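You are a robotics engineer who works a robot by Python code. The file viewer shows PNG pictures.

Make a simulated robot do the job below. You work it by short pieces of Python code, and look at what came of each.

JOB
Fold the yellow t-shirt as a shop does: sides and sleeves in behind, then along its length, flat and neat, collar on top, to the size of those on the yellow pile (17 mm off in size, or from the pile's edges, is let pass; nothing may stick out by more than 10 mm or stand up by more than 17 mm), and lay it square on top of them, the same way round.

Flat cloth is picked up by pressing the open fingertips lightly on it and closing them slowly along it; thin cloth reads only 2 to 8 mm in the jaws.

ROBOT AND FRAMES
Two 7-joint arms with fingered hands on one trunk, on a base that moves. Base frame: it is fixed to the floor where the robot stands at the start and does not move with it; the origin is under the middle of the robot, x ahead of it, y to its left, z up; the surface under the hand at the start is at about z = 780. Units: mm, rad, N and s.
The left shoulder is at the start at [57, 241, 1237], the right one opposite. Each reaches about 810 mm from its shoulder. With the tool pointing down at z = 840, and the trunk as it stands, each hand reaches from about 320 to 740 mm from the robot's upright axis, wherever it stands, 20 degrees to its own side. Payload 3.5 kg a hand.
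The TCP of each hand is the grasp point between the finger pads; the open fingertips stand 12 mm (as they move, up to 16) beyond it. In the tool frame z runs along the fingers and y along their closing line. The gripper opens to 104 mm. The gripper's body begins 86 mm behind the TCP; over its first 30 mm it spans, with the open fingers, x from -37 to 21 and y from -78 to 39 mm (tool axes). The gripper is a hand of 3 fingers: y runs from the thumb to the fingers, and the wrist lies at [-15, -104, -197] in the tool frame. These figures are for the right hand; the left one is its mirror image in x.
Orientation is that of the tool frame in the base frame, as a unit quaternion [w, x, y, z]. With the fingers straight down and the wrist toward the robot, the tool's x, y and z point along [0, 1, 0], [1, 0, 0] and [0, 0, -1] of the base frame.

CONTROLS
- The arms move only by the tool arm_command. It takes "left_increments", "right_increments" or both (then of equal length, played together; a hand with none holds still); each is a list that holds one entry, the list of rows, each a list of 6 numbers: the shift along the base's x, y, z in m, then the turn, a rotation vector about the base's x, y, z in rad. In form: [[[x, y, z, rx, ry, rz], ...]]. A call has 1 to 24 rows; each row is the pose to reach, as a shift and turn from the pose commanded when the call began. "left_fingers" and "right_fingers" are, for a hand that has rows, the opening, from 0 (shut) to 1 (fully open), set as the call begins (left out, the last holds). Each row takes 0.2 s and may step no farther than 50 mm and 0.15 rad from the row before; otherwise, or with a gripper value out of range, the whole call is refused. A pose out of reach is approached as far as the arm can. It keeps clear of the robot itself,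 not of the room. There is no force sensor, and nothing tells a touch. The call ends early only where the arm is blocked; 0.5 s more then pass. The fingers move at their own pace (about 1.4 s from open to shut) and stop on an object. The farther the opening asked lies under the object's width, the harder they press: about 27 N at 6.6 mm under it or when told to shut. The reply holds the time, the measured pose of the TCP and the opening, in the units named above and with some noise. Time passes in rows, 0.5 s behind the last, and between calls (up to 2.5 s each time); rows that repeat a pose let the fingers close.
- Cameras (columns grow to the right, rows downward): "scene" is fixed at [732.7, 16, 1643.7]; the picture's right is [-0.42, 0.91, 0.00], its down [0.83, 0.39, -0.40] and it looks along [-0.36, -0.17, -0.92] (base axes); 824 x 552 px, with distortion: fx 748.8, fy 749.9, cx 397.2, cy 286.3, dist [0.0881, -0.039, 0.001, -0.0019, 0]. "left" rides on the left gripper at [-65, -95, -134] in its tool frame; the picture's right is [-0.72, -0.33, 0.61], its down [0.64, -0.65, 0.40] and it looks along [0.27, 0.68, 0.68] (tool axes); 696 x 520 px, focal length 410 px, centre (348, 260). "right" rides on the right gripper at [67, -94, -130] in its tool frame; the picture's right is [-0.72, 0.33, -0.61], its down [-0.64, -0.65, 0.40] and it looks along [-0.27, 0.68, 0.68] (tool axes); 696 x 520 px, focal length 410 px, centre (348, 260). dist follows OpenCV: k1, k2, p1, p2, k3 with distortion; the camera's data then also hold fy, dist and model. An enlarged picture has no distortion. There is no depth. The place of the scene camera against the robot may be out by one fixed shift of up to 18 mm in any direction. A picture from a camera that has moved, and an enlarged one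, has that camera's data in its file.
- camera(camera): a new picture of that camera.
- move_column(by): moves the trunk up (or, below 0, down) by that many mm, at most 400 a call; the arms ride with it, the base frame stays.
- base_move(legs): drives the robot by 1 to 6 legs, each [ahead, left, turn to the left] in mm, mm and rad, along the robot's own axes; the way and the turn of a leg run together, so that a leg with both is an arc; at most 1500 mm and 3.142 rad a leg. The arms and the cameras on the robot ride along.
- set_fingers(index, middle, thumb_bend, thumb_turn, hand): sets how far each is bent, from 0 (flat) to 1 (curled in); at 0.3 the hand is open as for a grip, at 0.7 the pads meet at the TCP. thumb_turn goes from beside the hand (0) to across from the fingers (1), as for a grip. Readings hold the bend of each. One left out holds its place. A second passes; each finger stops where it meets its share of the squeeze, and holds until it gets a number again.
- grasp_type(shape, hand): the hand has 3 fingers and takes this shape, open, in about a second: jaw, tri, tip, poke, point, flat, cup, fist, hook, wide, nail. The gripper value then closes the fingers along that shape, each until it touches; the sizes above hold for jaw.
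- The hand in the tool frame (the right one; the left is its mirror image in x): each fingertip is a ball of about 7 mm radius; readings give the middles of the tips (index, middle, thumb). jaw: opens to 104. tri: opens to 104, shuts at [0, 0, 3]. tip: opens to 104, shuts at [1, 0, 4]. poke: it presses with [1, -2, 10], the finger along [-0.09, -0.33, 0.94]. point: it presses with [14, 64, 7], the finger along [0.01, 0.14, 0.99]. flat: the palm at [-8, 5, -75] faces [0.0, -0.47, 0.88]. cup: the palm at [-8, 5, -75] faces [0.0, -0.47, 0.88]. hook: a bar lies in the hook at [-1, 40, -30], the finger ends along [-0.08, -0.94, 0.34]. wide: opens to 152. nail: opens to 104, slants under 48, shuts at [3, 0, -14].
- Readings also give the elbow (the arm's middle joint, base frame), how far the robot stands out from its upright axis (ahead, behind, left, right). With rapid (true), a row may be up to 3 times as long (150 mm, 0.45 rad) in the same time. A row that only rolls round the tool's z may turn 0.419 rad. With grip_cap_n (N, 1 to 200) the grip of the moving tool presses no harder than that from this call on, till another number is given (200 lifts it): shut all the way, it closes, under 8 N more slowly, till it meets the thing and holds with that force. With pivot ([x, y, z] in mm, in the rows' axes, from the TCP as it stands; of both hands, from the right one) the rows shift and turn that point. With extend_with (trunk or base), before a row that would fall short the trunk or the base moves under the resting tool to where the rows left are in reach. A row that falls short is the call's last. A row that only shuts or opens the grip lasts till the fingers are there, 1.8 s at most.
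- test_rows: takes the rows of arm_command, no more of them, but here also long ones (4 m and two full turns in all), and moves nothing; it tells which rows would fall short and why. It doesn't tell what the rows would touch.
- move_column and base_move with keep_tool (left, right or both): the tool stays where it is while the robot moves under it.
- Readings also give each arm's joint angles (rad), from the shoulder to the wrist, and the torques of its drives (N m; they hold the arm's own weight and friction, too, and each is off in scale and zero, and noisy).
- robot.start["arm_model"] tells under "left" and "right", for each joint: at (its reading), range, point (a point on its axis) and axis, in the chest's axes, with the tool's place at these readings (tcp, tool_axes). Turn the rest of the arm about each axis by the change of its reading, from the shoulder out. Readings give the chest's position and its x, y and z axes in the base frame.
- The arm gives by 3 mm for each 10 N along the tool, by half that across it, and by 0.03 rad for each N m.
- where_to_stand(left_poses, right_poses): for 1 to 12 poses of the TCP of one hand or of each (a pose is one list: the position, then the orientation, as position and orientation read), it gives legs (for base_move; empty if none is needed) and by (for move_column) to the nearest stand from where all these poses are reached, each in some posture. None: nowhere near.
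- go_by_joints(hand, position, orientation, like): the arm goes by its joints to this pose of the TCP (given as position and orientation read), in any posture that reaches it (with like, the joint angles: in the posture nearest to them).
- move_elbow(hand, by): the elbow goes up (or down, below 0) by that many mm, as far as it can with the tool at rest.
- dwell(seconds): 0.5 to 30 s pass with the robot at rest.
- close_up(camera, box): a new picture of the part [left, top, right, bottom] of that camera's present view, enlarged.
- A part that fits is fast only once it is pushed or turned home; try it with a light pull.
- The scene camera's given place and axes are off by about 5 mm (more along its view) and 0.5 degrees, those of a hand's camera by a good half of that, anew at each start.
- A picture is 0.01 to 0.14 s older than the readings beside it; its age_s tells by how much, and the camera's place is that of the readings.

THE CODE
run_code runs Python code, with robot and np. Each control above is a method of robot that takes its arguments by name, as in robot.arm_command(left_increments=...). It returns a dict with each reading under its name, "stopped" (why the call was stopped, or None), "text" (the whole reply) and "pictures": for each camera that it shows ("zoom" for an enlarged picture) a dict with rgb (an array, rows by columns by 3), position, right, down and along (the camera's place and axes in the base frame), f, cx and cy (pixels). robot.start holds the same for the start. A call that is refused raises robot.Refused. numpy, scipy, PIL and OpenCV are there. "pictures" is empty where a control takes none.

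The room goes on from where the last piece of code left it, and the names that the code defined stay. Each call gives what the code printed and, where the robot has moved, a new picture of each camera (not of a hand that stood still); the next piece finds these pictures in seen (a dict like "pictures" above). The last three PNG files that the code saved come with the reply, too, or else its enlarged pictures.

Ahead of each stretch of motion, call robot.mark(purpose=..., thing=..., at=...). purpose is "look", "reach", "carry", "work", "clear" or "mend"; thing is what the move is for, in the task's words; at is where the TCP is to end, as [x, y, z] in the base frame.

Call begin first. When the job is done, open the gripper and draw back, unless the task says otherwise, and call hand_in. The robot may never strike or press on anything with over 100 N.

Request:
begin()

```text
The code runs in /workdir/runs/start0.
t: 0.0
left_position: [561.1, 83.9, 1183.2]
left_orientation: [0.0, 0.707, 0.707, 0.0]
left_grip_width: 103.6
left_shape: jaw
left_bend: [0.3, 0.3, 0.3, 0.97]
left_fingertips: [[-6.5, 57.1, 3.2], [10.7, 60.0, 3.8], [-0.3, -58.9, 1.8]]
left_joint angles: [1.417, 0.15, -0.675, 1.588, 0.559, -2.009, 0.756]
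left_joint torques: [15.25, -0.49, 3.77, 1.47, -0.39, 0.34, 0.16]
left_elbow: [354.0, 268.0, 1183.0]
right_position: [394.7, -236.4, 1064.0]
right_orientation: [-0.002, 0.707, 0.707, -0.002]
right_grip_width: 103.6
right_shape: jaw
right_bend: [0.3, 0.3, 0.3, 0.97]
right_fingertips: [[6.2, 58.0, 2.3], [-10.8, 59.2, 3.8], [-0.2, -58.8, 1.8]]
right_joint angles: [0.754, 0.789, -0.375, 2.51, 0.82, -2.005, 0.925]
right_joint torques: [8.42, 3.67, 4.03, 1.3, -0.43, 0.4, 0.1]
right_elbow: [211.0, -447.0, 1078.0]
trunk travel left (down, up): [-333.0, 421.0]
robot x, y, heading: [-2.9, 0.2, 0.001]
stands out: [640.0, 240.0, 340.0, 520.0]
chest position: [36.9, -0.0, 1239.0]
chest axes: [[0.9947, 0.0, -0.1024], [0.0, 1.0, 0.0], [0.1024, 0.0, 0.9947]]
at 0 s; pictures: scene, right, left
```

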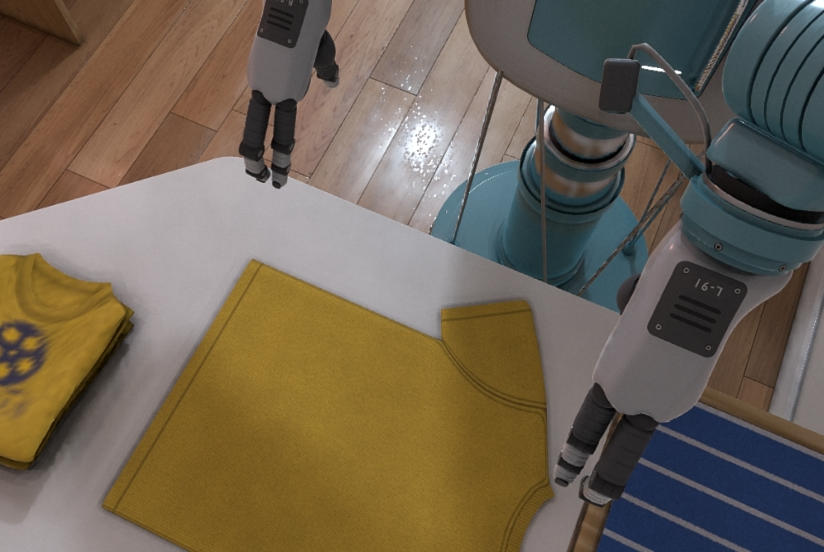

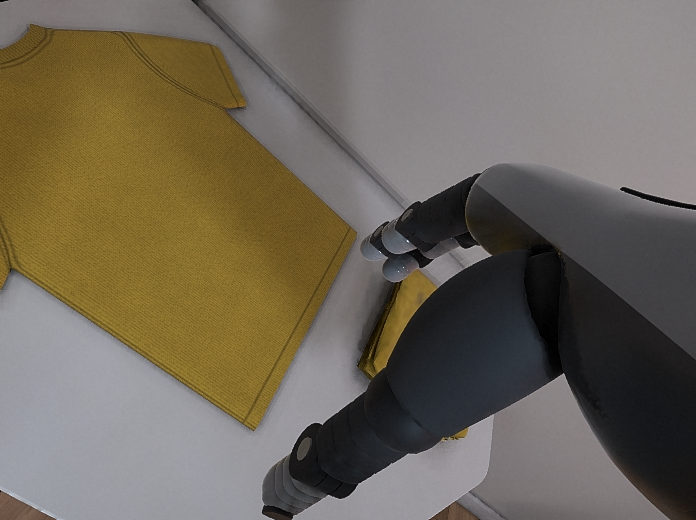

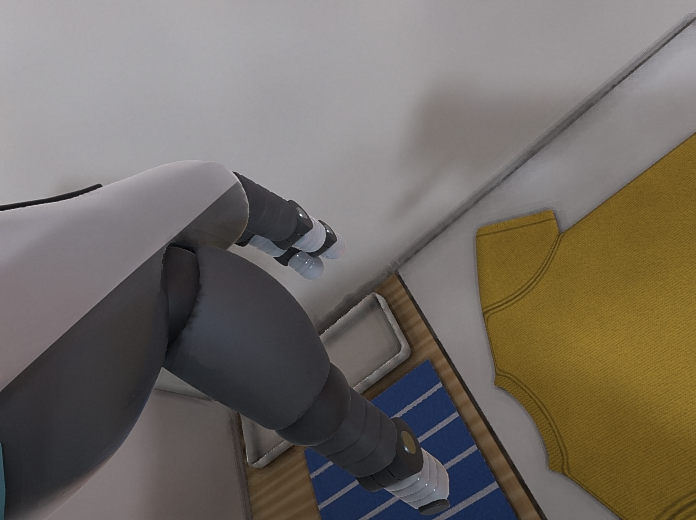

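```python
import numpy as np, cv2
from PIL import Image
print(robot.start.keys())
for k,v in robot.start['pictures'].items():
    print(k,{a:(b if a!='rgb' else b.shape) for a,b in v.items()})
print(robot.start['arm_model'])
print(robot.start['text'])
import os
print(os.listdir('.'))
```

```text
dict_keys(['stopped', 'text', 't', 'left_position', 'left_orientation', 'left_grip_width', 'left_shape', 'left_bend', 'left_fingertips', 'left_joint angles', 'left_joint torques', 'left_elbow', 'right_position', 'right_orientation', 'right_grip_width', 'right_shape', 'right_bend', 'right_fingertips', 'right_joint angles', 'right_joint torques', 'right_elbow', 'trunk travel left (down, up)', 'robot x, y, heading', 'stands out', 'chest position', 'chest axes', 'pictures', 'arm_model'])
scene {'position': array([ 732.7,   16. , 1643.7]), 'right': array([-0.422 ,  0.9066,  0.    ]), 'down': array([ 0.8321,  0.3873, -0.3971]), 'along': array([-0.36  , -0.1676, -0.9178]), 'f': 748.8, 'cx': 397.2, 'cy': 286.3, 'fy': 749.9, 'dist': array([ 0.0881, -0.039 ,  0.001 , -0.0019,  0.    ]), 'model': 'radial', 'age_s': 0.046, 'rgb': (552, 824, 3)}
right {'position': array([ 301.6, -169.7, 1194.9]), 'right': array([ 0.3311, -0.7189,  0.6111]), 'down': array([-0.6562, -0.6408, -0.3983]), 'along': array([ 0.678 , -0.2692, -0.684 ]), 'f': 410.4, 'cx': 348.0, 'cy': 260.0, 'age_s': 0.043, 'rgb': (520, 696, 3)}
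left {'position': array([ 465.3,   19.1, 1317.5]), 'right': array([-0.328 , -0.7192, -0.6126]), 'down': array([-0.653 ,  0.6412, -0.4031]), 'along': array([ 0.6826,  0.2678, -0.6799]), 'f': 410.4, 'cx': 348.0, 'cy': 260.0, 'age_s': 0.032, 'rgb': (520, 696, 3)}
{'left': {'at': [1.41791, 0.15045, -0.67632, 1.5879, 0.55868, -2.0087, 0.75625], 'range': [[-1.15192, 2.96706], [-0.40143, 2.56563], [-2.56563, 2.56563], [0.03491, 2.51327], [-2.86234, 2.86234], [-2.00713, 2.00713], [-3.00197, 3.00197]], 'point': [[20.0, 173.5, 0.0], [20.0, 240.5, 0.0], [108.4, 254.1, -13.6], [320.8, 267.9, -23.7], [366.3, 216.6, 40.0], [403.2, 99.0, 183.7], [440.6, 99.0, 143.4]], 'axis': [[0.0, -1.0, 0.0], [0.1522, 0.0, 0.9883], [-0.9772, -0.1499, 0.1505], [0.0203, -0.7711, -0.6364], [-0.1948, 0.6213, -0.759], [-0.5026, -0.7277, -0.4667], [-0.6803, -0.0003, 0.733]], 'slides': [False, False, False, False, False, False, False], 'tcp': [527.2, 83.9, -1.9], 'tool_axes': [[-0.0006, 1.0, 0.0], [0.9948, 0.0006, 0.1022], [0.1022, 0.0, -0.9948]]}, 'right': {'at': [0.75381, 0.78959, -0.37507, 2.50943, 0.821, -2.00469, 0.92555], 'range': [[-1.15192, 2.96706], [-0.40143, 2.56563], [-2.56563, 2.56563], [0.03491, 2.51327], [-2.86234, 2.86234], [-2.00713, 2.00713], [-3.00197, 3.00197]], 'point': [[20.0, -173.5, 0.0], [20.0, -240.5, 0.0], [63.6, -304.8, -46.5], [190.0, -447.2, -142.0], [228.5, -388.7, -79.9], [250.6, -251.4, 48.6], [287.9, -251.4, 8.1]], 'axis': [[0.0, -1.0, 0.0], [-0.729, 0.0, -0.6845], [0.482, -0.71, -0.5134], [-0.1851, -0.6553, 0.7324], [0.1172, 0.7252, 0.6785], [0.5878, -0.6013, 0.5412], [0.6771, -0.0005, -0.7359]], 'slides': [False, False, False, False, False, False, False], 'tcp': [373.9, -236.4, -137.5], 'tool_axes': [[0.0003, 1.0, -0.0004], [0.9952, -0.0002, 0.0978], [0.0978, -0.0004, -0.9952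]]}}
t: 0.0
left_position: [561.1, 83.9, 1183.2]
left_orientation: [0.0, 0.707, 0.707, 0.0]
left_grip_width: 103.6
left_shape: jaw
left_bend: [0.3, 0.3, 0.3, 0.97]
left_fingertips: [[-6.5, 57.1, 3.2], [10.7, 60.0, 3.8], [-0.3, -58.9, 1.8]]
left_joint angles: [1.417, 0.15, -0.675, 1.588, 0.559, -2.009, 0.756]
left_joint torques: [15.25, -0.49, 3.77, 1.47, -0.39, 0.34, 0.16]
left_elbow: [354.0, 268.0, 1183.0]
right_position: [394.7, -236.4, 1064.0]
right_orientation: [-0.002, 0.707, 0.707, -0.002]
right_grip_width: 103.6
right_shape: jaw
right_bend: [0.3, 0.3, 0.3, 0.97]
right_fingertips: [[6.2, 58.0, 2.3], [-10.8, 59.2, 3.8], [-0.2, -58.8, 1.8]]
right_joint angles: [0.754, 0.789, -0.375, 2.51, 0.82, -2.005, 0.925]
right_joint torques: [8.42, 3.67, 4.03, 1.3, -0.43, 0.4, 0.1]
right_elbow: [211.0, -447.0, 1078.0]
trunk travel left (down, up): [-333.0, 421.0]
robot x, y, heading: [-2.9, 0.2, 0.001]
stands out: [640.0, 240.0, 340.0, 520.0]
chest position: [36.9, -0.0, 1239.0]
chest axes: [[0.9947, 0.0, -0.1024], [0.0, 1.0, 0.0], [0.1024, 0.0, 0.9947]]
['now.json', '.link', '.new', '.mark', '.shown', 'printed.txt', 'pics']
at 0 s; pictures: none, as the robot has not moved
```

```python
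def proj(cam,P):
    P=np.asarray(P,float); d=P-cam['position']
    x=d@cam['right']; y=d@cam['down']; z=d@cam['along']
    x=x/z;y=y/z
    if cam.get('dist') is not None:
        k1,k2,p1,p2,k3=cam['dist']; r2=x*x+y*y
        s=1+k1*r2+k2*r2**2+k3*r2**3
        x,y=x*s+2*p1*x*y+p2*(r2+2*x*x), y*s+p1*(r2+2*y*y)+2*p2*x*y
    u=cam['f']*x+cam['cx']; v=cam.get('fy',cam['f'])*y+cam['cy']
    u=np.where(z>0,u,-1e4)
    return np.stack([u,v],-1)
def ray(cam,uv):
    K=np.array([[cam['f'],0,cam['cx']],[0,cam.get('fy',cam['f']),cam['cy']],[0,0,1]])
    d=cam.get('dist'); 
    p=cv2.undistortPoints(np.array([[uv]],float),K,None if d is None else np.array(d))[0,0]
    r=p[0]*cam['right']+p[1]*cam['down']+cam['along']
    return r/np.linalg.norm(r)
def hit(cam,uv,z=780):
    r=ray(cam,uv); t=(z-cam['position'][2])/r[2]
    return cam['position']+t*r
def tri(obs):
    A=np.zeros((3,3));b=np.zeros(3)
    for c,uv in obs:
        r=ray(c,uv);M=np.eye(3)-np.outer(r,r);A+=M;b+=M@c['position']
    P=np.linalg.solve(A,b)
    return P,[np.round(proj(c,P)-uv,1) for c,uv in obs]
def ortho(cam,z=780,xr=(200,1100),yr=(-800,500),s=1.0,grid=100,name=None):
    # picture: up=+x, left=+y
    xs=np.arange(xr[1],xr[0],-1/s); ys=np.arange(yr[1],yr[0],-1/s)
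    X,Y=np.meshgrid(xs,ys,indexing='ij')
    uv=proj(cam,np.stack([X,Y,np.full_like(X,z)],-1)).astype(np.float32)
    im=cv2.remap(np.ascontiguousarray(cam['rgb']),uv[...,0],uv[...,1],cv2.INTER_CUBIC)
    if grid:
        for x in range(int(np.ceil(xr[0]/grid))*grid,int(xr[1])+1,grid):
            r=int(round((xr[1]-x)*s)); ov=im.copy(); cv2.line(ov,(0,r),(im.shape[1],r),(0,255,255),1); im=cv2.addWeighted(ov,.35,im,.65,0); cv2.putText(im,str(x),(2,r-2),0,0.4,(255,0,0),1)
        for y in range(int(np.ceil(yr[0]/grid))*grid,int(yr[1])+1,grid):
            c=int(round((yr[1]-y)*s)); ov=im.copy(); cv2.line(ov,(c,0),(c,im.shape[0]),(0,255,255),1); im=cv2.addWeighted(ov,.35,im,.65,0); cv2.putText(im,str(y),(c+2,12),0,0.4,(255,0,0),1)
    if name: Image.fromarray(im).save(name)
    return im
S0=robot.start['pictures']
for k in S0: ortho(S0[k],name=f'o_{k}.png')
```

```text
at 0 s; pictures: o_scene.png, o_right.png, o_left.png
```

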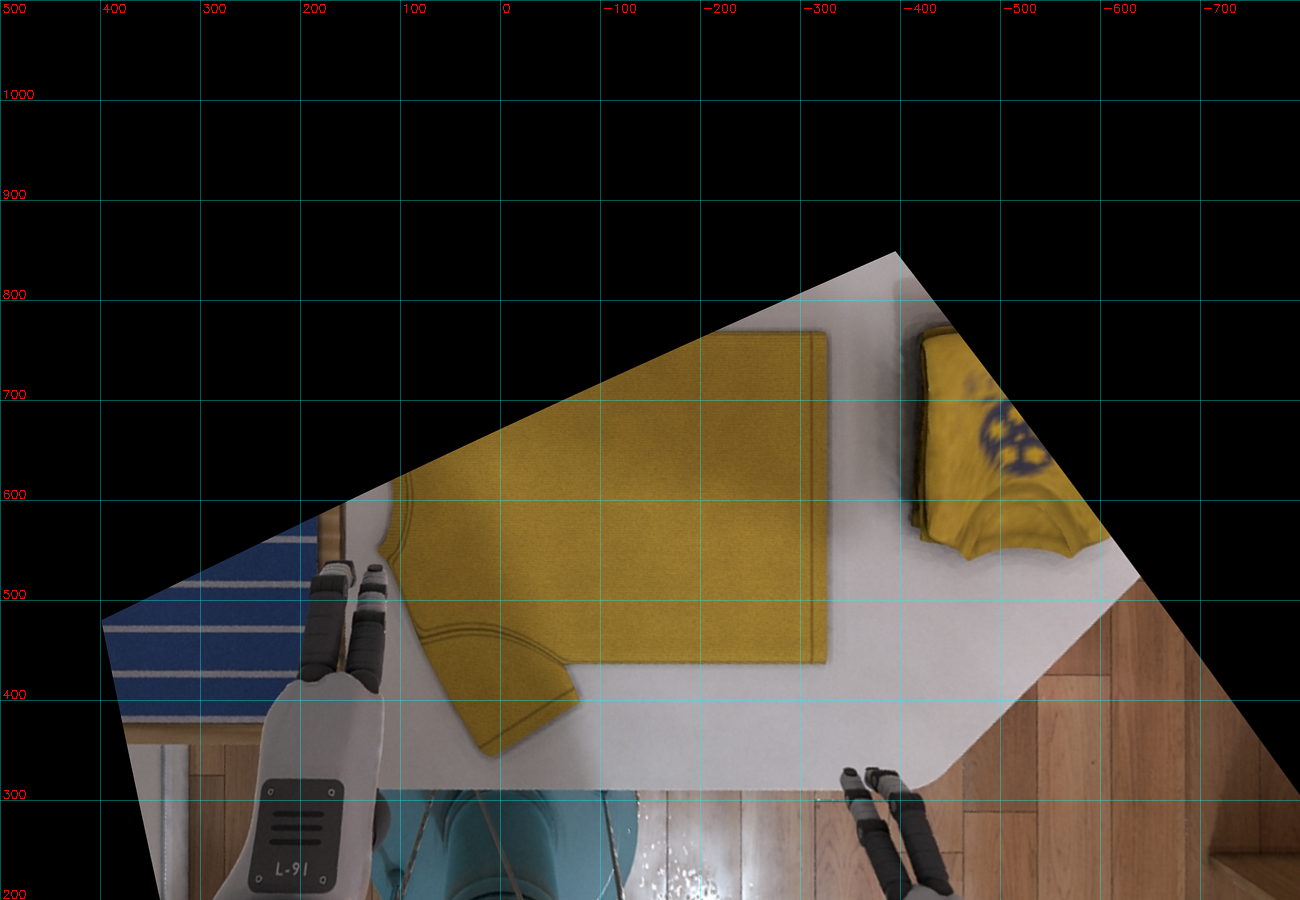

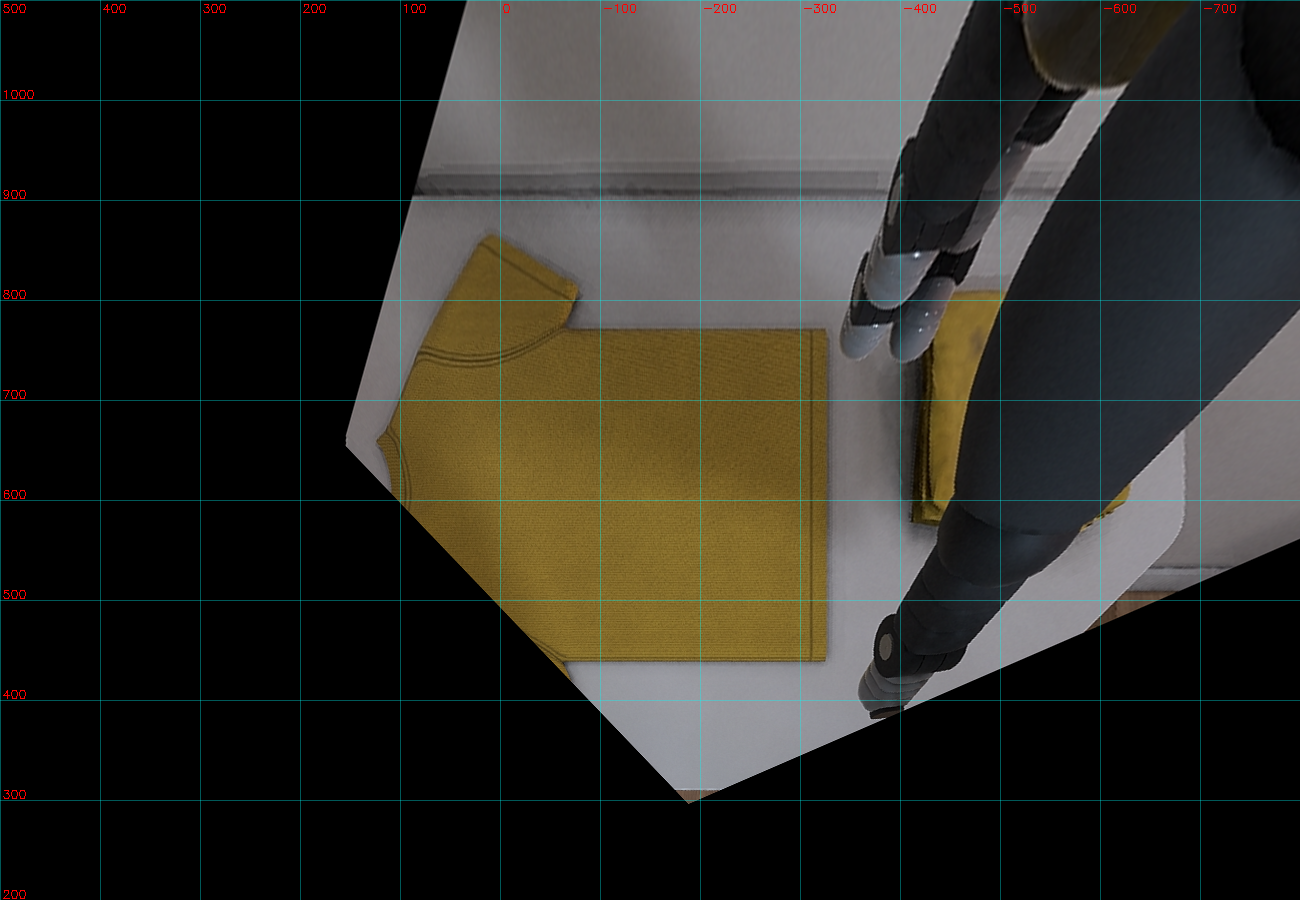

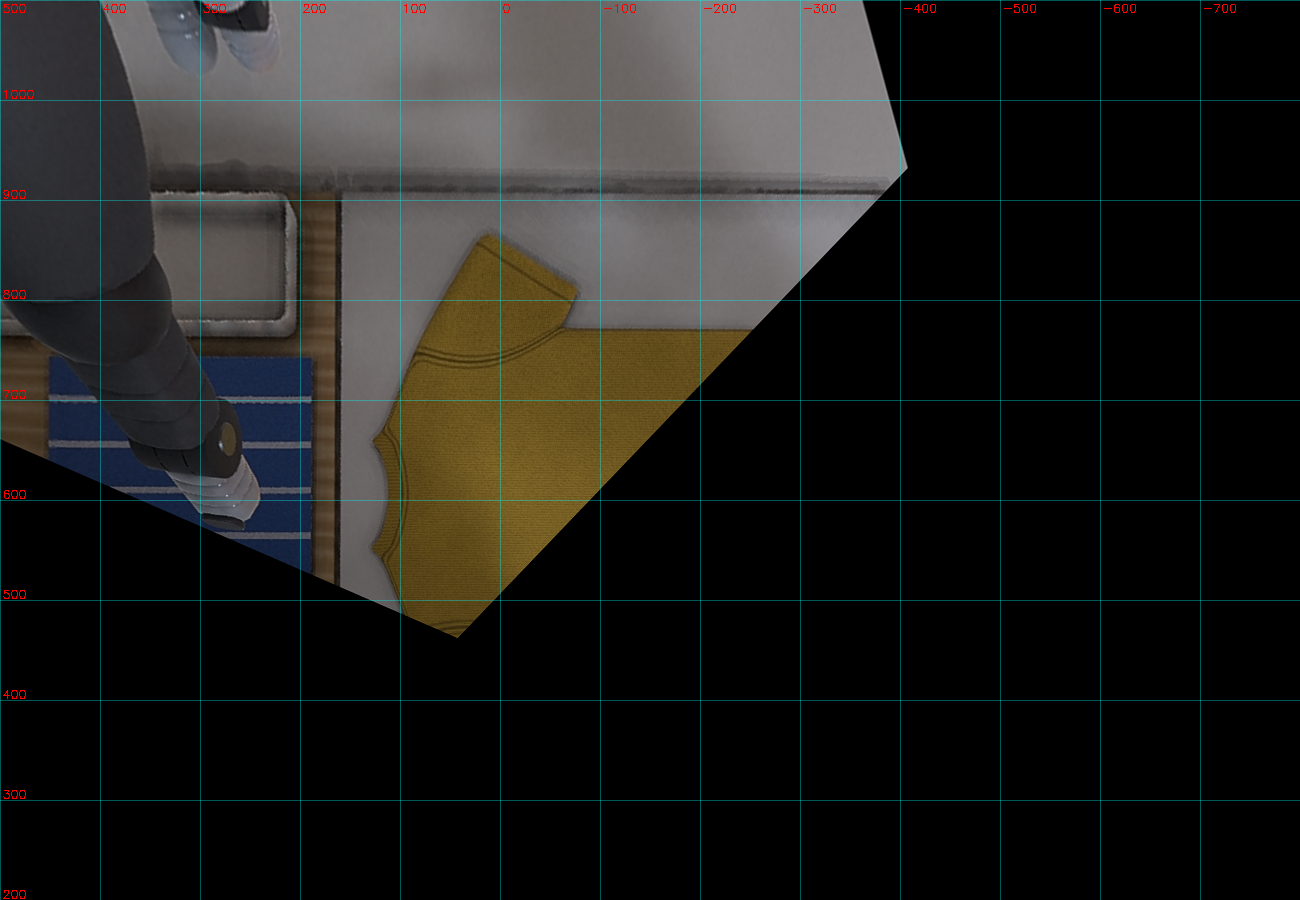

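```python
z1=robot.close_up(camera='scene',box=[0,230,200,500])['pictures']['zoom']
z2=robot.close_up(camera='right',box=[340,250,520,460])['pictures']['zoom']
for z in (z1,z2): print({a:(b if a!='rgb' else b.shape) for a,b in z.items()})
Image.fromarray(z1['rgb']).save('z1.png');Image.fromarray(z2['rgb']).save('z2.png')
```

```text
{'position': array([ 732.7,   16. , 1643.7]), 'right': array([-0.422 ,  0.9066,  0.    ]), 'down': array([ 0.8321,  0.3873, -0.3971]), 'along': array([-0.36  , -0.1676, -0.9178]), 'f': 1544.6, 'cx': 876.9, 'cy': 115.1, 'age_s': 0.046, 'rgb': (549, 824, 3)}
{'position': array([ 301.6, -169.7, 1194.9]), 'right': array([ 0.3311, -0.7189,  0.6111]), 'down': array([-0.6562, -0.6408, -0.3983]), 'along': array([ 0.678 , -0.2692, -0.684 ]), 'f': 1016.3, 'cx': 145.0, 'cy': 24.8, 'age_s': 0.043, 'rgb': (520, 696, 3)}
at 0 s; pictures: z1.png, z2.png
```

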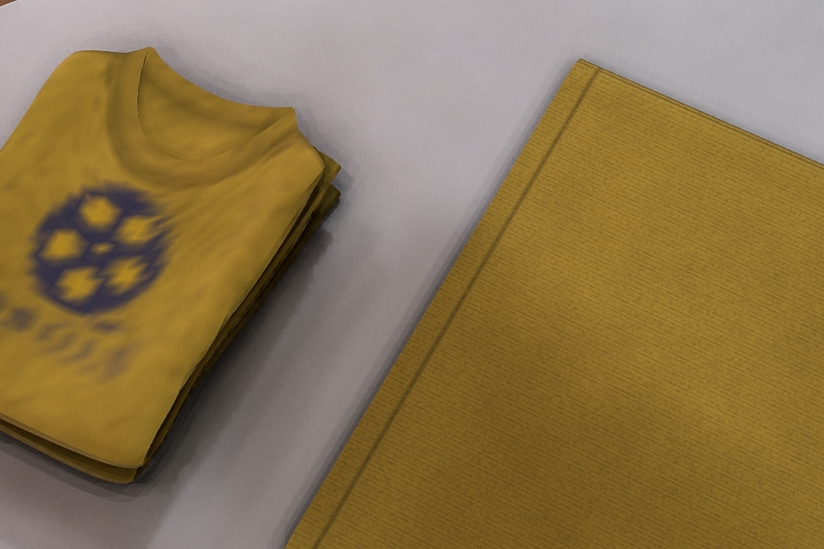

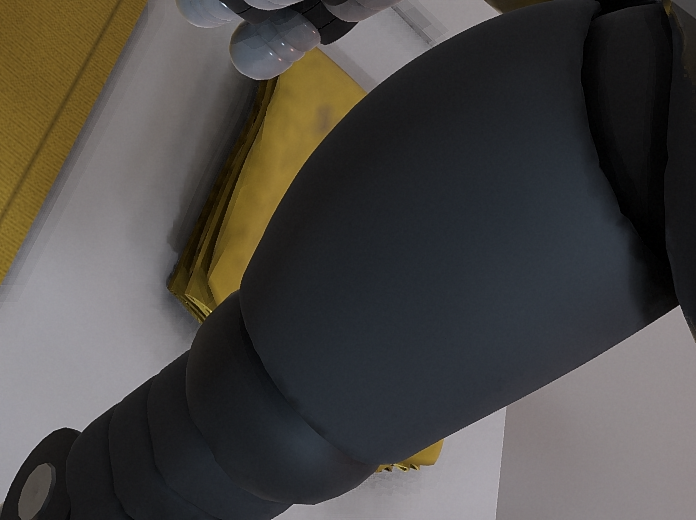

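```python
z3=robot.close_up(camera='scene',box=[0,230,140,500])['pictures']['zoom']
print({a:(b if a!='rgb' else b.shape) for a,b in z3.items()})
Image.fromarray(z3['rgb']).save('z3.png')
ortho(z3,z=815,xr=(480,860),yr=(-700,-330),s=2.5,grid=50,name='z3o.png');
ortho(z2,z=815,xr=(480,860),yr=(-700,-330),s=2.5,grid=50,name='z2o.png');
```

```text
{'position': array([ 732.7,   16. , 1643.7]), 'right': array([-0.422 ,  0.9066,  0.    ]), 'down': array([ 0.8321,  0.3873, -0.3971]), 'along': array([-0.36  , -0.1676, -0.9178]), 'f': 1550.3, 'cx': 880.2, 'cy': 115.2, 'age_s': 0.046, 'rgb': (549, 824, 3)}
at 0 s; pictures: z3.png, z3o.png, z2o.png
```

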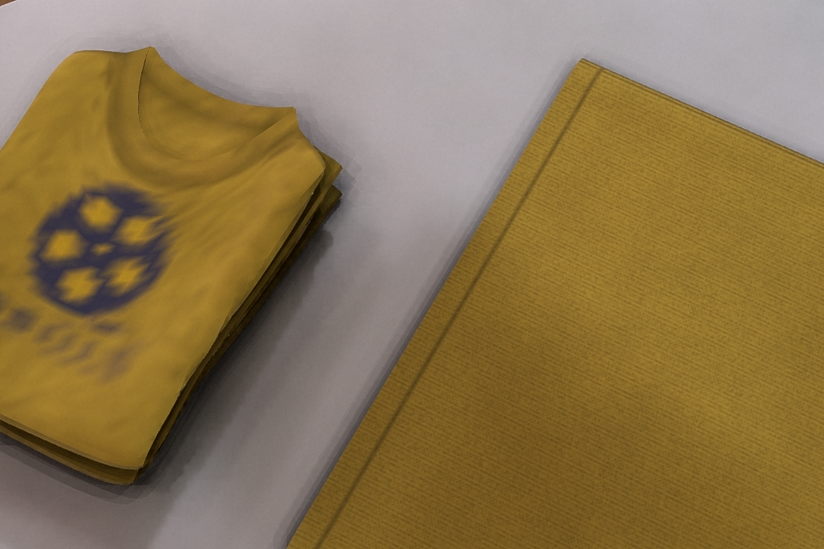

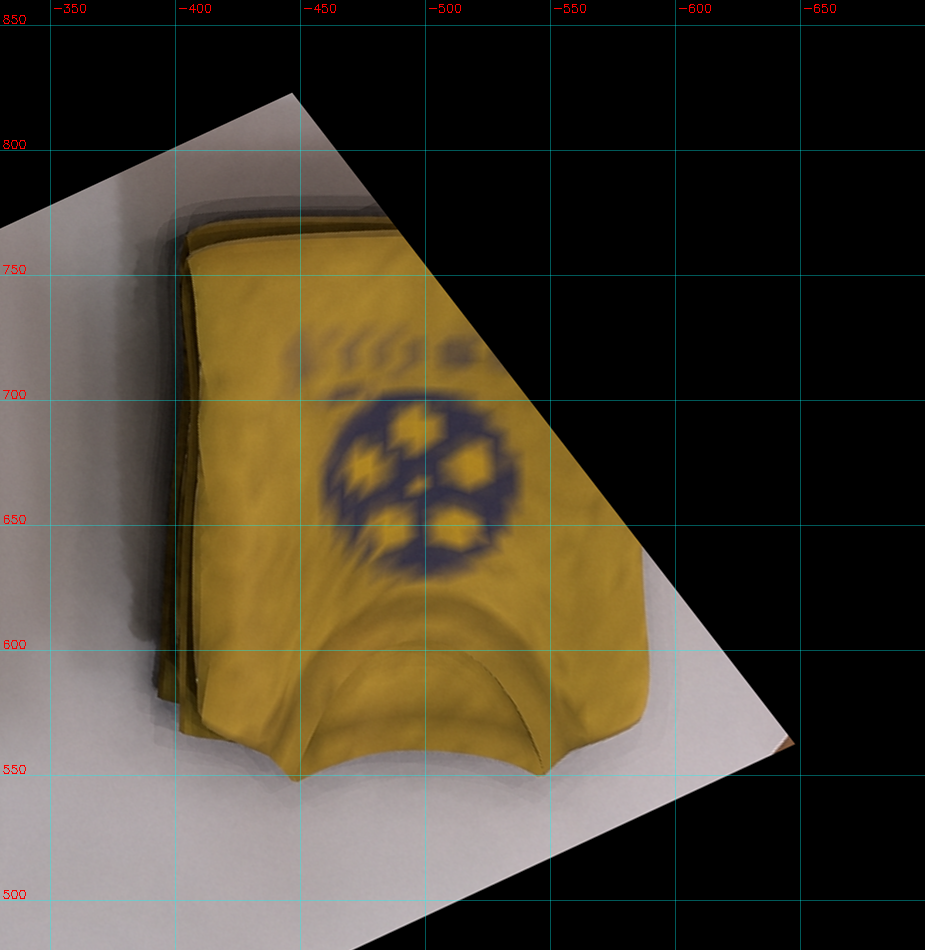

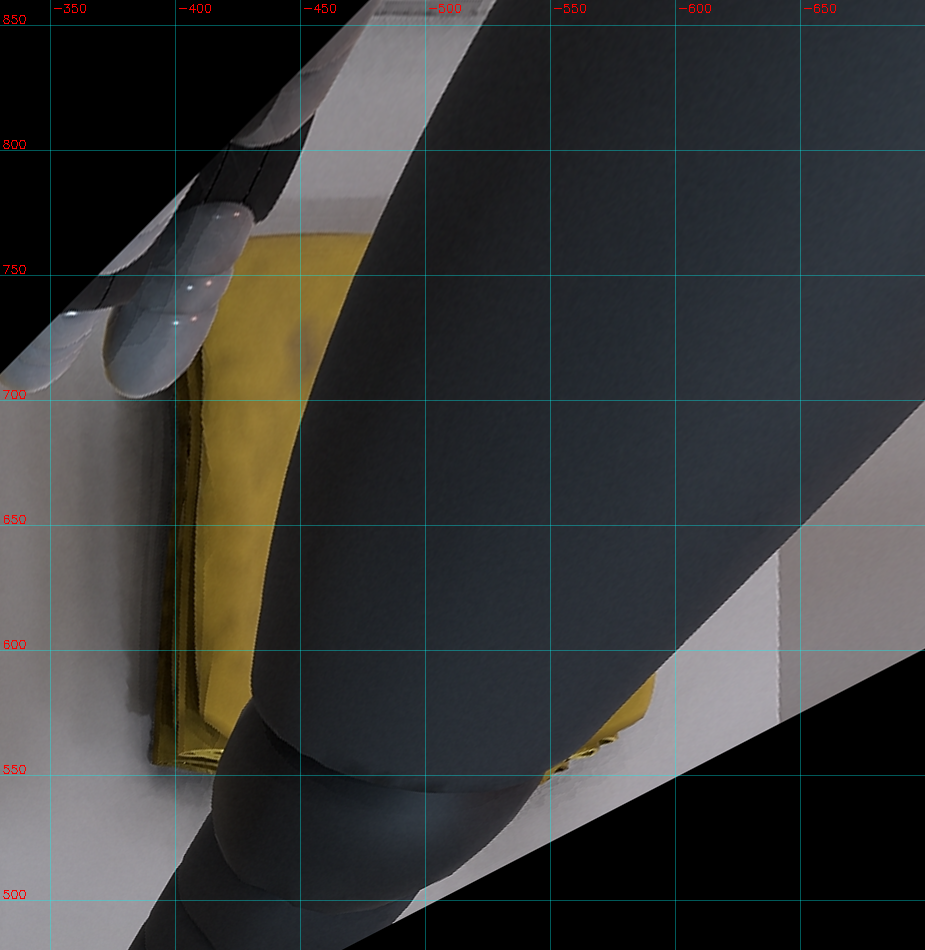

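```python
from scipy.spatial.transform import Rotation as Rot, Slerp
R0=Rot.from_matrix(np.array([[0,1,0],[1,0,0],[0,0,-1]]).T)
def ori(yaw=0,pitch=0,roll=0):
    # yaw about z (deg); pitch>0: fingertips swing toward the fingers' side (forward); roll about the forward axis
    return Rot.from_euler('z',yaw,degrees=True)*Rot.from_euler('y',-pitch,degrees=True)*Rot.from_euler('x',roll,degrees=True)*R0
def q_of(R):
    x,y,z,w=R.as_quat(); return [float(w),float(x),float(y),float(z)]
def R_of(q): return Rot.from_quat([q[1],q[2],q[3],q[0]])
def pose(p,*a): return [float(v) for v in p]+q_of(ori(*a))
print(tri([(S0['scene'],(253,259)),(S0['right'],(254.5,431))]))
print(tri([(S0['scene'],(101.5,505.5)),(S0['right'],(357,233))]))
print(tri([(S0['left'],(554,210.5)),(S0['right'],(246.5,105.5))]))
print(tri([(S0['left'],(560,233)),(S0['right'],(227,110))]))
print(tri([(S0['left'],(495,385)),(S0['right'],(30,24))]))
near_L=[pose((385,-22,790),30),pose((514,-22,900),0),pose((645,-22,795),-30)]
near_R=[pose((458,-305,790),0),pose((514,-305,840),0),pose((580,-305,795),0)]
far_L=[pose((825,-22,790),-30),pose((696,-22,900),0),pose((565,-22,795),30)]
far_R=[pose((752,-305,790),0),pose((696,-305,840),0),pose((630,-305,795),0)]
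for a,b in ((near_L,near_R),(far_L,far_R),(near_L+far_L,near_R+far_R)):
    try: print(robot.where_to_stand(left_poses=a,right_poses=b)['text'])
    except Exception as e: print('E',e)
```

```text
(array([ 438.22817513, -323.40174905,  783.87604612]), [array([-0.7, -0.4]), array([-0.9, -0.4])])
(array([ 767.21362094, -324.42888186,  782.80771359]), [array([-0.4, -0.2]), array([-0.3, -0.1])])
(array([805.40131677, -78.96687176, 784.23803743]), [array([ 0.2, -1. ]), array([-1., -0.])])
(array([778.36793839, -64.61182071, 774.95645951]), [array([ 0.4, -1.9]), array([-1.9, -0.1])])
(array([660.15905094, 126.81057833, 776.7491414 ]), [array([ 0.2, -1.1]), array([-1.7, -0.3])])
legs: []
by: -200.0
legs: [[225.0, -150.0, 0.0]]
by: -100.0
legs: [[0.0, 0.0, -0.262]]
by: -300.0
at 0 s; pictures: scene
```

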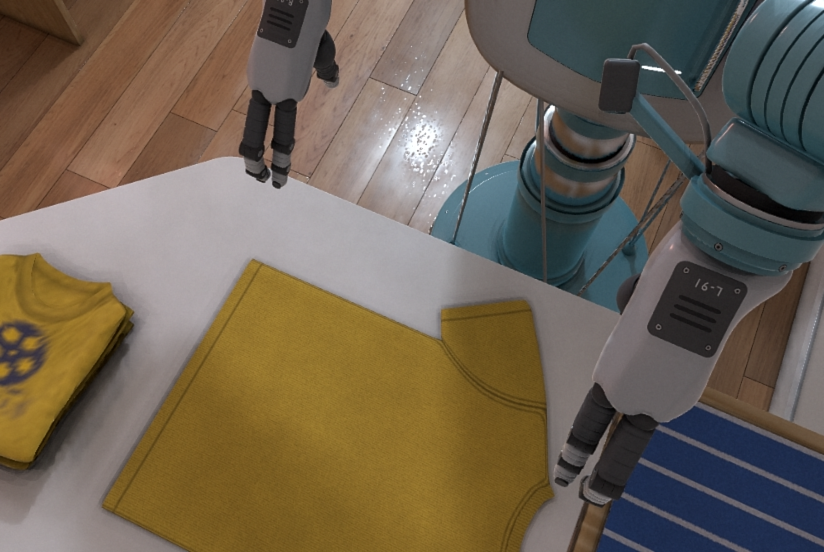

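```python
def shift(ps,dx,dy): return [[p[0]-dx,p[1]-dy]+p[2:] for p in ps]
for dx,dy in ((0,-150),(50,-150),(100,-150),(150,-150),(-50,-150)):
    for nm,(a,b) in dict(near=(near_L,near_R),far=(far_L,far_R),both=(near_L+far_L,near_R+far_R)).items():
        r=robot.where_to_stand(left_poses=shift(a,dx,dy),right_poses=shift(b,dx,dy))
        print(dx,dy,nm,r['text'].replace('\n',' '))
for x in (680,720,760,800,840,880,920,960):
    r=robot.where_to_stand(left_poses=[pose((x,240,790))]); print(x,r['text'].replace('\n',' '))
```

```text
0 -150 near legs: [[150.0, -75.0, 0.0]] by: 0.0
0 -150 far legs: [[150.0, -75.0, 0.0]] by: -100.0
0 -150 both legs: [[0.0, 150.0, 0.0], [0.0, 0.0, -0.262]] by: -300.0
50 -150 near legs: [] by: -100.0
50 -150 far legs: [[150.0, -75.0, 0.0]] by: -100.0
50 -150 both legs: [[0.0, 225.0, 0.0], [0.0, 0.0, -0.262]] by: -300.0
100 -150 near legs: [] by: 0.0
100 -150 far legs: [] by: -300.0
100 -150 both legs: [[-75.0, 225.0, 0.0], [0.0, 0.0, -0.262]] by: -300.0
150 -150 near legs: [[0.0, -75.0, 0.0]] by: 0.0
150 -150 far legs: [] by: -200.0
150 -150 both legs: [[-150.0, 150.0, 0.0], [0.0, 0.0, -0.262]] by: -300.0
-50 -150 near legs: [[75.0, 0.0, 0.0]] by: -100.0
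-50 -150 far legs: [[225.0, -150.0, 0.0]] by: -100.0
-50 -150 both legs: None by: None
680 legs: [] by: -200.0
720 legs: [] by: -300.0
760 legs: [[75.0, 0.0, 0.0]] by: -200.0
800 legs: [[75.0, 0.0, 0.0], [0.0, 0.0, -0.262]] by: -200.0
840 legs: [[75.0, 0.0, 0.0], [0.0, 0.0, -0.524]] by: -200.0
880 legs: [[225.0, -150.0, 0.0], [0.0, 0.0, -0.262]] by: -100.0
920 legs: [[75.0, 225.0, 0.0], [0.0, 0.0, -1.047]] by: -200.0
960 legs: [[75.0, 300.0, 0.0], [0.0, 0.0, -1.047]] by: -300.0
at 0 s; pictures: scene
```

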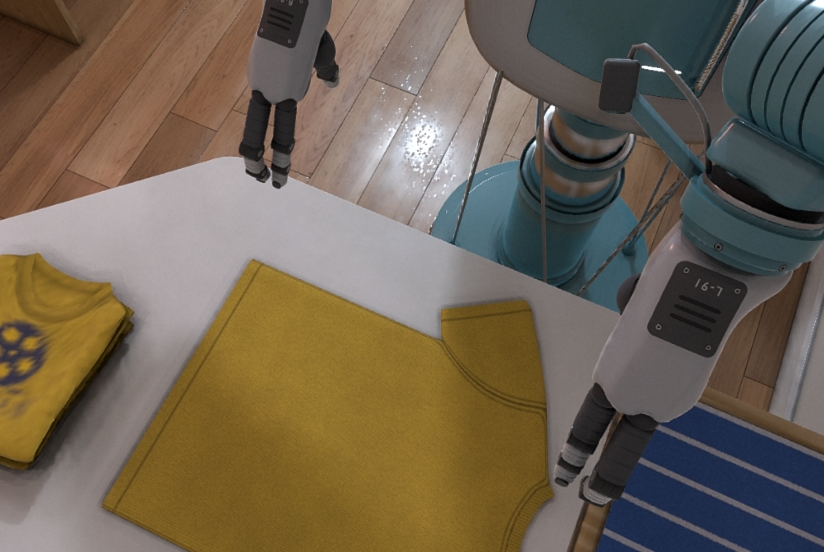

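```python
from scipy.optimize import least_squares
AM=robot.start['arm_model']
def fk(h,q,pts=False):
    m=AM[h]; R=np.eye(3); t=np.zeros(3); P=[]
    for i in range(7):
        a=np.array(m['axis'][i]);a/=np.linalg.norm(a); p=np.array(m['point'][i])
        P.append(R@p+t)
        Ri=Rot.from_rotvec(a*(q[i]-m['at'][i])).as_matrix()
        t=R@(p-Ri@p)+t; R=R@Ri
    T=R@np.array(m['tcp'])+t; A=R@np.array(m['tool_axes']).T
    return (T,A,np.array(P)) if pts else (T,A)
def chest(bx,by,hd=0,dz=0,tilt=0.1026):
    Rz=Rot.from_euler('z',hd).as_matrix()
    return np.array([bx,by,0])+Rz@np.array([388*np.sin(tilt),0,853+dz+388*np.cos(tilt)]), Rz@Rot.from_euler('y',tilt).as_matrix()
def ik(h,p,R,ch,q0=None,w=0.3):
    c,C=ch; pc=C.T@(np.array(p)-c); Rc=C.T@R.as_matrix()
    rg=np.array(AM[h]['range']); mid=rg.mean(1); half=(rg[:,1]-rg[:,0])/2
    q0=np.clip(np.array(AM[h]['at'] if q0 is None else q0),rg[:,0]+1e-3,rg[:,1]-1e-3)
    def f(q):
        T,A=fk(h,q)
        return np.r_[T-pc,200*Rot.from_matrix(A@Rc.T).as_rotvec(),w*((q-mid)/half)**3]
    s=least_squares(f,q0,bounds=(rg[:,0],rg[:,1]))
    T,A,P=fk(h,s.x,True); Pw=P@C.T+c
    return s.x,np.linalg.norm(f(s.x)[:6]),Pw
def show(h,ps,ch):
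    q=None
    for p in ps:
        q,e,Pw=ik(h,p[:3],R_of(p[3:]),ch,q)
        print('  ',h,np.round(p[:3]),'err %.1f'%e,np.round(q,2),'elbow',np.round(Pw[3]),'d_sw %.0f'%np.linalg.norm(Pw[5]-Pw[1]))
for st in ((60,-160,0,-100),(100,-160,0,-100),(190,-160,0,-100),(150,-160,0,-150)):
    print(st); ch=chest(*st)
    if st[0]<160: show('left',near_L,ch);show('right',near_R,ch)
    if st[0]>120: show('left',far_L,ch);show('right',far_R,ch)
```

```text
(60, -160, 0, -100)
   left [385. -22. 790.] err 0.0 [ 1.45  0.45 -2.04  2.4   0.66 -1.91  2.56] elbow [ 393.  188. 1061.] d_sw 265
   left [514. -22. 900.] err 0.0 [ 1.62  0.76 -1.66  2.24  0.81 -1.46  1.55] elbow [ 358.  267. 1121.] d_sw 305
   left [645. -22. 795.] err 0.0 [ 1.08  0.58 -1.14  1.48  0.89 -0.98  0.32] elbow [348. 223. 998.] d_sw 467
   right [ 458. -305.  790.] err 0.0 [ 1.    0.79 -1.46  2.3   0.33 -1.54  1.48] elbow [ 303. -595.  995.] d_sw 289
   right [ 514. -305.  840.] err 0.0 [ 1.33  0.77 -1.55  2.19  0.6  -1.45  1.47] elbow [ 341. -591. 1057.] d_sw 317
   right [ 580. -305.  795.] err 0.0 [ 1.13  0.67 -1.38  1.86  0.52 -1.31  1.25] elbow [ 341. -565. 1011.] d_sw 392
(100, -160, 0, -100)
   left [385. -22. 790.] err 0.0 [ 1.45  0.36 -2.13  2.49  0.69 -1.99  2.75] elbow [ 440.  163. 1056.] d_sw 242
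   left [514. -22. 900.] err 0.0 [ 1.66  0.77 -1.72  2.39  0.8  -1.52  1.67] elbow [ 395.  271. 1129.] d_sw 268
   left [645. -22. 795.] err 0.0 [ 1.04  0.67 -1.17  1.68  0.82 -1.01  0.46] elbow [370. 247. 996.] d_sw 429
   right [ 458. -305.  790.] err 0.0 [ 0.9   0.81 -1.45  2.43  0.24 -1.63  1.5 ] elbow [ 327. -599.  980.] d_sw 258
   right [ 514. -305.  840.] err 0.0 [ 1.33  0.8  -1.61  2.34  0.55 -1.53  1.57] elbow [ 376. -597. 1058.] d_sw 281
   right [ 580. -305.  795.] err 0.0 [ 1.11  0.72 -1.42  2.02  0.47 -1.38  1.34] elbow [ 370. -579. 1011.] d_sw 357
(190, -160, 0, -100)
   left [825. -22. 790.] err 0.0 [ 1.14  0.44 -1.11  1.17  0.98 -0.92  0.12] elbow [ 501.  184. 1003.] d_sw 516
   left [696. -22. 900.] err 0.0 [ 1.57  0.71 -1.59  2.03  0.83 -1.39  1.39] elbow [ 496.  256. 1111.] d_sw 355
   left [565. -22. 795.] err 0.0 [ 1.46  0.51 -1.95  2.27  0.67 -1.81  2.38] elbow [ 518.  203. 1069.] d_sw 297
   right [ 752. -305.  790.] err 0.0 [ 1.13  0.59 -1.32  1.67  0.55 -1.24  1.13] elbow [ 482. -545. 1006.] d_sw 433
   right [ 696. -305.  840.] err 0.0 [ 1.32  0.72 -1.49  1.99  0.64 -1.36  1.34] elbow [ 482. -577. 1054.] d_sw 365
   right [ 630. -305.  795.] err 0.0 [ 1.09  0.77 -1.45  2.17  0.42 -1.45  1.42] elbow [ 449. -589. 1008.] d_sw 322
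(150, -160, 0, -150)
   left [385. -22. 790.] err 33.2 [ 1.59  0.11 -2.06  2.51  1.14 -2.01  3.  ] elbow [ 510.   87. 1049.] d_sw 235
   left [514. -22. 900.] err 11.4 [ 2.11  0.7  -1.94  2.51  1.11 -1.42  1.87] elbow [ 439.  254. 1183.] d_sw 235
   left [645. -22. 795.] err 0.0 [ 1.17  0.81 -1.27  1.98  0.85 -1.1   0.66] elbow [413. 280. 984.] d_sw 367
   right [ 458. -305.  790.] err 34.6 [ 0.76  0.62 -1.19  2.51  0.31 -2.01  1.35] elbow [ 377. -554.  886.] d_sw 235
   right [ 514. -305.  840.] err 10.4 [ 0.84  0.63 -0.95  2.51  0.5  -2.01  1.24] elbow [ 395. -560.  908.] d_sw 235
   right [ 580. -305.  795.] err 0.0 [ 1.36  0.79 -1.6   2.29  0.59 -1.5   1.54] elbow [ 430. -595. 1014.] d_sw 293
   left [825. -22. 790.] err 0.0 [ 1.3   0.34 -1.13  0.94  1.12 -0.96 -0.01] elbow [487. 158. 992.] d_sw 543
   left [696. -22. 900.] err 0.0 [ 1.7   0.66 -1.58  1.87  0.99 -1.36  1.27] elbow [ 465.  243. 1095.] d_sw 392
   left [565. -22. 795.] err 0.0 [ 1.69  0.51 -1.95  2.23  0.87 -1.7   2.32] elbow [ 486.  204. 1081.] d_sw 309
   right [ 752. -305.  790.] err 0.0 [ 1.31  0.55 -1.36  1.54  0.71 -1.22  1.06] elbow [ 466. -533.  995.] d_sw 456
   right [ 696. -305.  840.] err 0.0 [ 1.5   0.68 -1.51  1.86  0.82 -1.33  1.26] elbow [ 459. -567. 1044.] d_sw 393
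   right [ 630. -305.  795.] err 0.0 [ 1.35  0.75 -1.53  2.1   0.64 -1.41  1.41] elbow [ 438. -585. 1011.] d_sw 339
at 0 s; pictures: none, as the robot has not moved
```

```python
z=robot.close_up(camera='scene',box=[400,0,824,340])['pictures']['zoom']
Image.fromarray(z['rgb']).save('z1.png')
z=robot.close_up(camera='right',box=[380,380,696,520])['pictures']['zoom']
Image.fromarray(z['rgb']).save('z2.png')
z=robot.close_up(camera='scene',box=[420,270,600,420])['pictures']['zoom']
Image.fromarray(z['rgb']).save('z3.png')
for uv in ((430,232),(480,168),(648,270),(455,240),(546,280),(582,288)): print(uv,hit(S0['scene'],uv,100),hit(S0['scene'],uv,200))
```

```text
(430, 232) [ -29.07506456 -254.74142435  100.        ] [  20.27228691 -237.20295027  200.        ]
(480, 168) [-237.51514505 -215.91977226  100.        ] [-174.66516481 -200.89614252  200.        ]
(648, 270) [-147.38763295  228.98248235  100.        ] [-90.37606121 215.18559938 200.        ]
(455, 240) [ -34.45607508 -194.03267227  100.        ] [  15.23985516 -180.42687631  200.        ]
(546, 280) [-28.08627986  31.00861119 100.        ] [ 21.1970187   30.03636197 200.        ]
(582, 288) [-43.5022456 110.3542113 100.       ] [  6.77969037 104.24199965 200.        ]
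at 0 s; pictures: z1.png, z2.png, z3.png
```

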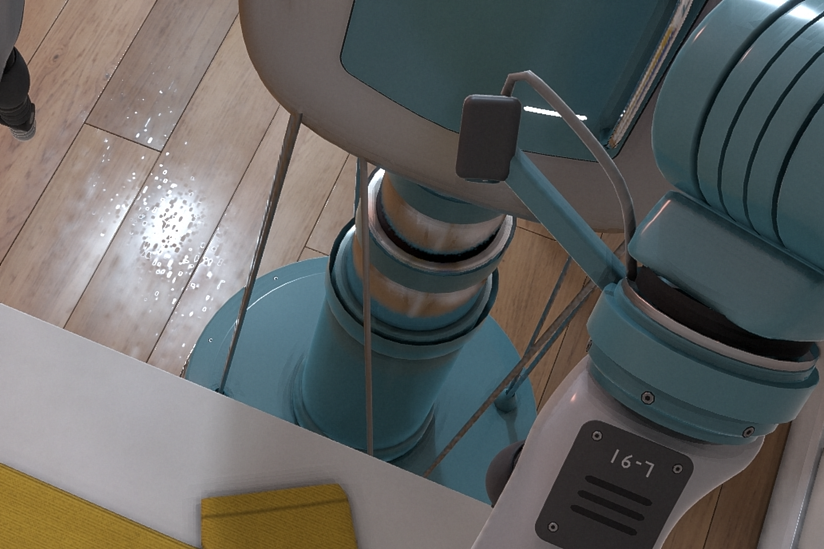

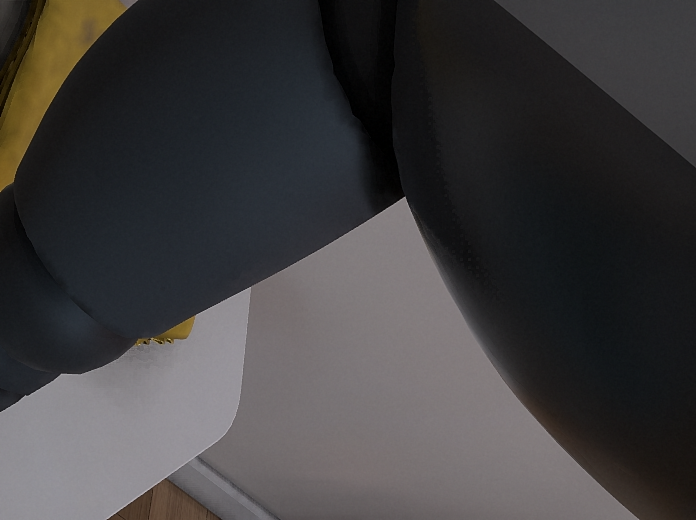

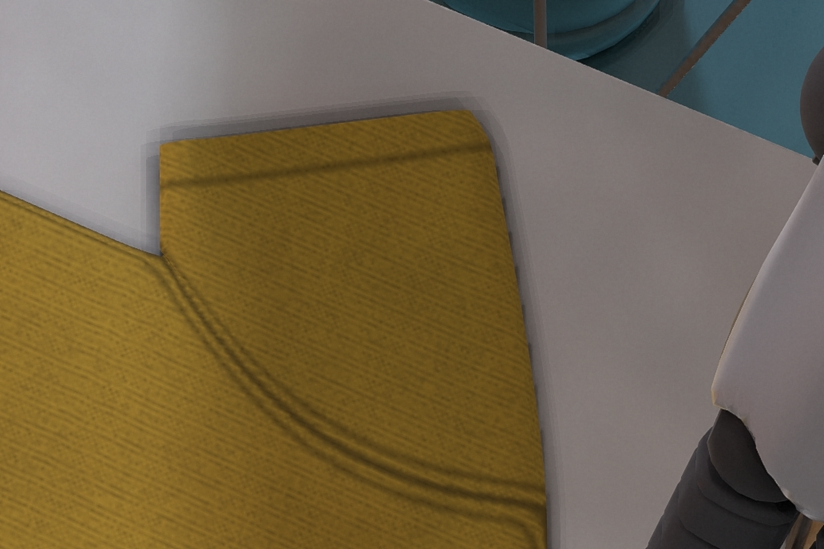

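```python
robot.mark(purpose='reach',thing='near sleeve and hem corner of the yellow t-shirt',at=[458,-305,792])
r=robot.base_move(legs=[[60,-160,0]])
print(r['text'])
P1={k:robot.camera(camera=k)['pictures'][k] for k in ('right','left','scene')}
r=robot.move_column(by=-100)
print(r['text']); last=r
```

```text
t: 2.0
left_position: [621.4, -75.6, 1183.2]
left_orientation: [0.0, 0.707, 0.707, 0.0]
left_grip_width: 103.6
left_shape: jaw
left_bend: [0.3, 0.3, 0.3, 0.97]
left_fingertips: [[-6.5, 57.1, 3.2], [10.7, 60.0, 3.8], [-0.3, -58.9, 1.8]]
left_joint angles: [1.417, 0.15, -0.677, 1.588, 0.559, -2.009, 0.756]
left_joint torques: [15.21, -0.54, 3.9, 1.32, -0.34, 0.3, 0.18]
left_elbow: [414.0, 108.0, 1183.0]
right_position: [454.9, -396.1, 1064.1]
right_orientation: [-0.002, 0.707, 0.707, -0.002]
right_grip_width: 103.6
right_shape: jaw
right_bend: [0.3, 0.3, 0.3, 0.97]
right_fingertips: [[6.2, 58.0, 2.3], [-10.8, 59.2, 3.8], [-0.2, -58.8, 1.8]]
right_joint angles: [0.754, 0.789, -0.375, 2.51, 0.82, -2.005, 0.925]
right_joint torques: [8.6, 3.58, 3.97, 1.32, -0.45, 0.37, 0.12]
right_elbow: [272.0, -607.0, 1078.0]
trunk travel left (down, up): [-333.0, 421.0]
robot x, y, heading: [60.9, -157.5, 0.001]
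stands out: [640.0, 240.0, 340.0, 520.0]
chest position: [97.1, -159.6, 1239.1]
chest axes: [[0.9948, -0.0001, -0.1023], [0.0, 1.0, -0.0004], [0.1023, 0.0004, 0.9948]]
t: 3.8
left_position: [621.3, -76.5, 1084.4]
left_orientation: [0.001, 0.707, 0.707, 0.002]
left_grip_width: 103.6
left_shape: jaw
left_bend: [0.3, 0.3, 0.3, 0.97]
left_fingertips: [[-6.5, 57.1, 3.2], [10.7, 60.0, 3.8], [-0.3, -58.9, 1.8]]
left_joint angles: [1.573, 0.264, -0.815, 1.724, 0.756, -2.012, 0.946]
left_joint torques: [14.39, 0.23, 4.4, 0.21, -0.5, 0.33, 0.14]
left_elbow: [443.0, 138.0, 1100.0]
right_position: [469.2, -396.4, 936.9]
right_orientation: [-0.031, 0.707, 0.706, -0.028]
right_grip_width: 103.6
right_shape: jaw
right_bend: [0.3, 0.3, 0.3, 0.97]
right_fingertips: [[6.2, 58.0, 2.3], [-10.8, 59.2, 3.8], [-0.2, -58.8, 1.8]]
right_joint angles: [0.761, 0.794, -0.374, 2.513, 0.829, -2.002, 0.932]
right_joint torques: [7.54, 4.44, 3.73, 1.38, -0.47, 0.44, 0.07]
right_elbow: [288.0, -609.0, 966.0]
trunk travel left (down, up): [-233.0, 521.0]
robot x, y, heading: [61.0, -157.8, 0.001]
stands out: [640.0, 240.0, 370.0, 520.0]
chest position: [127.5, -160.3, 1139.3]
chest axes: [[0.9824, -0.0001, -0.1869], [0.0001, 1.0, 0.0], [0.1869, 0.0, 0.9824]]
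the right hand was carried 14.0 mm aside
at 4 s; pictures: scene, right, left
```

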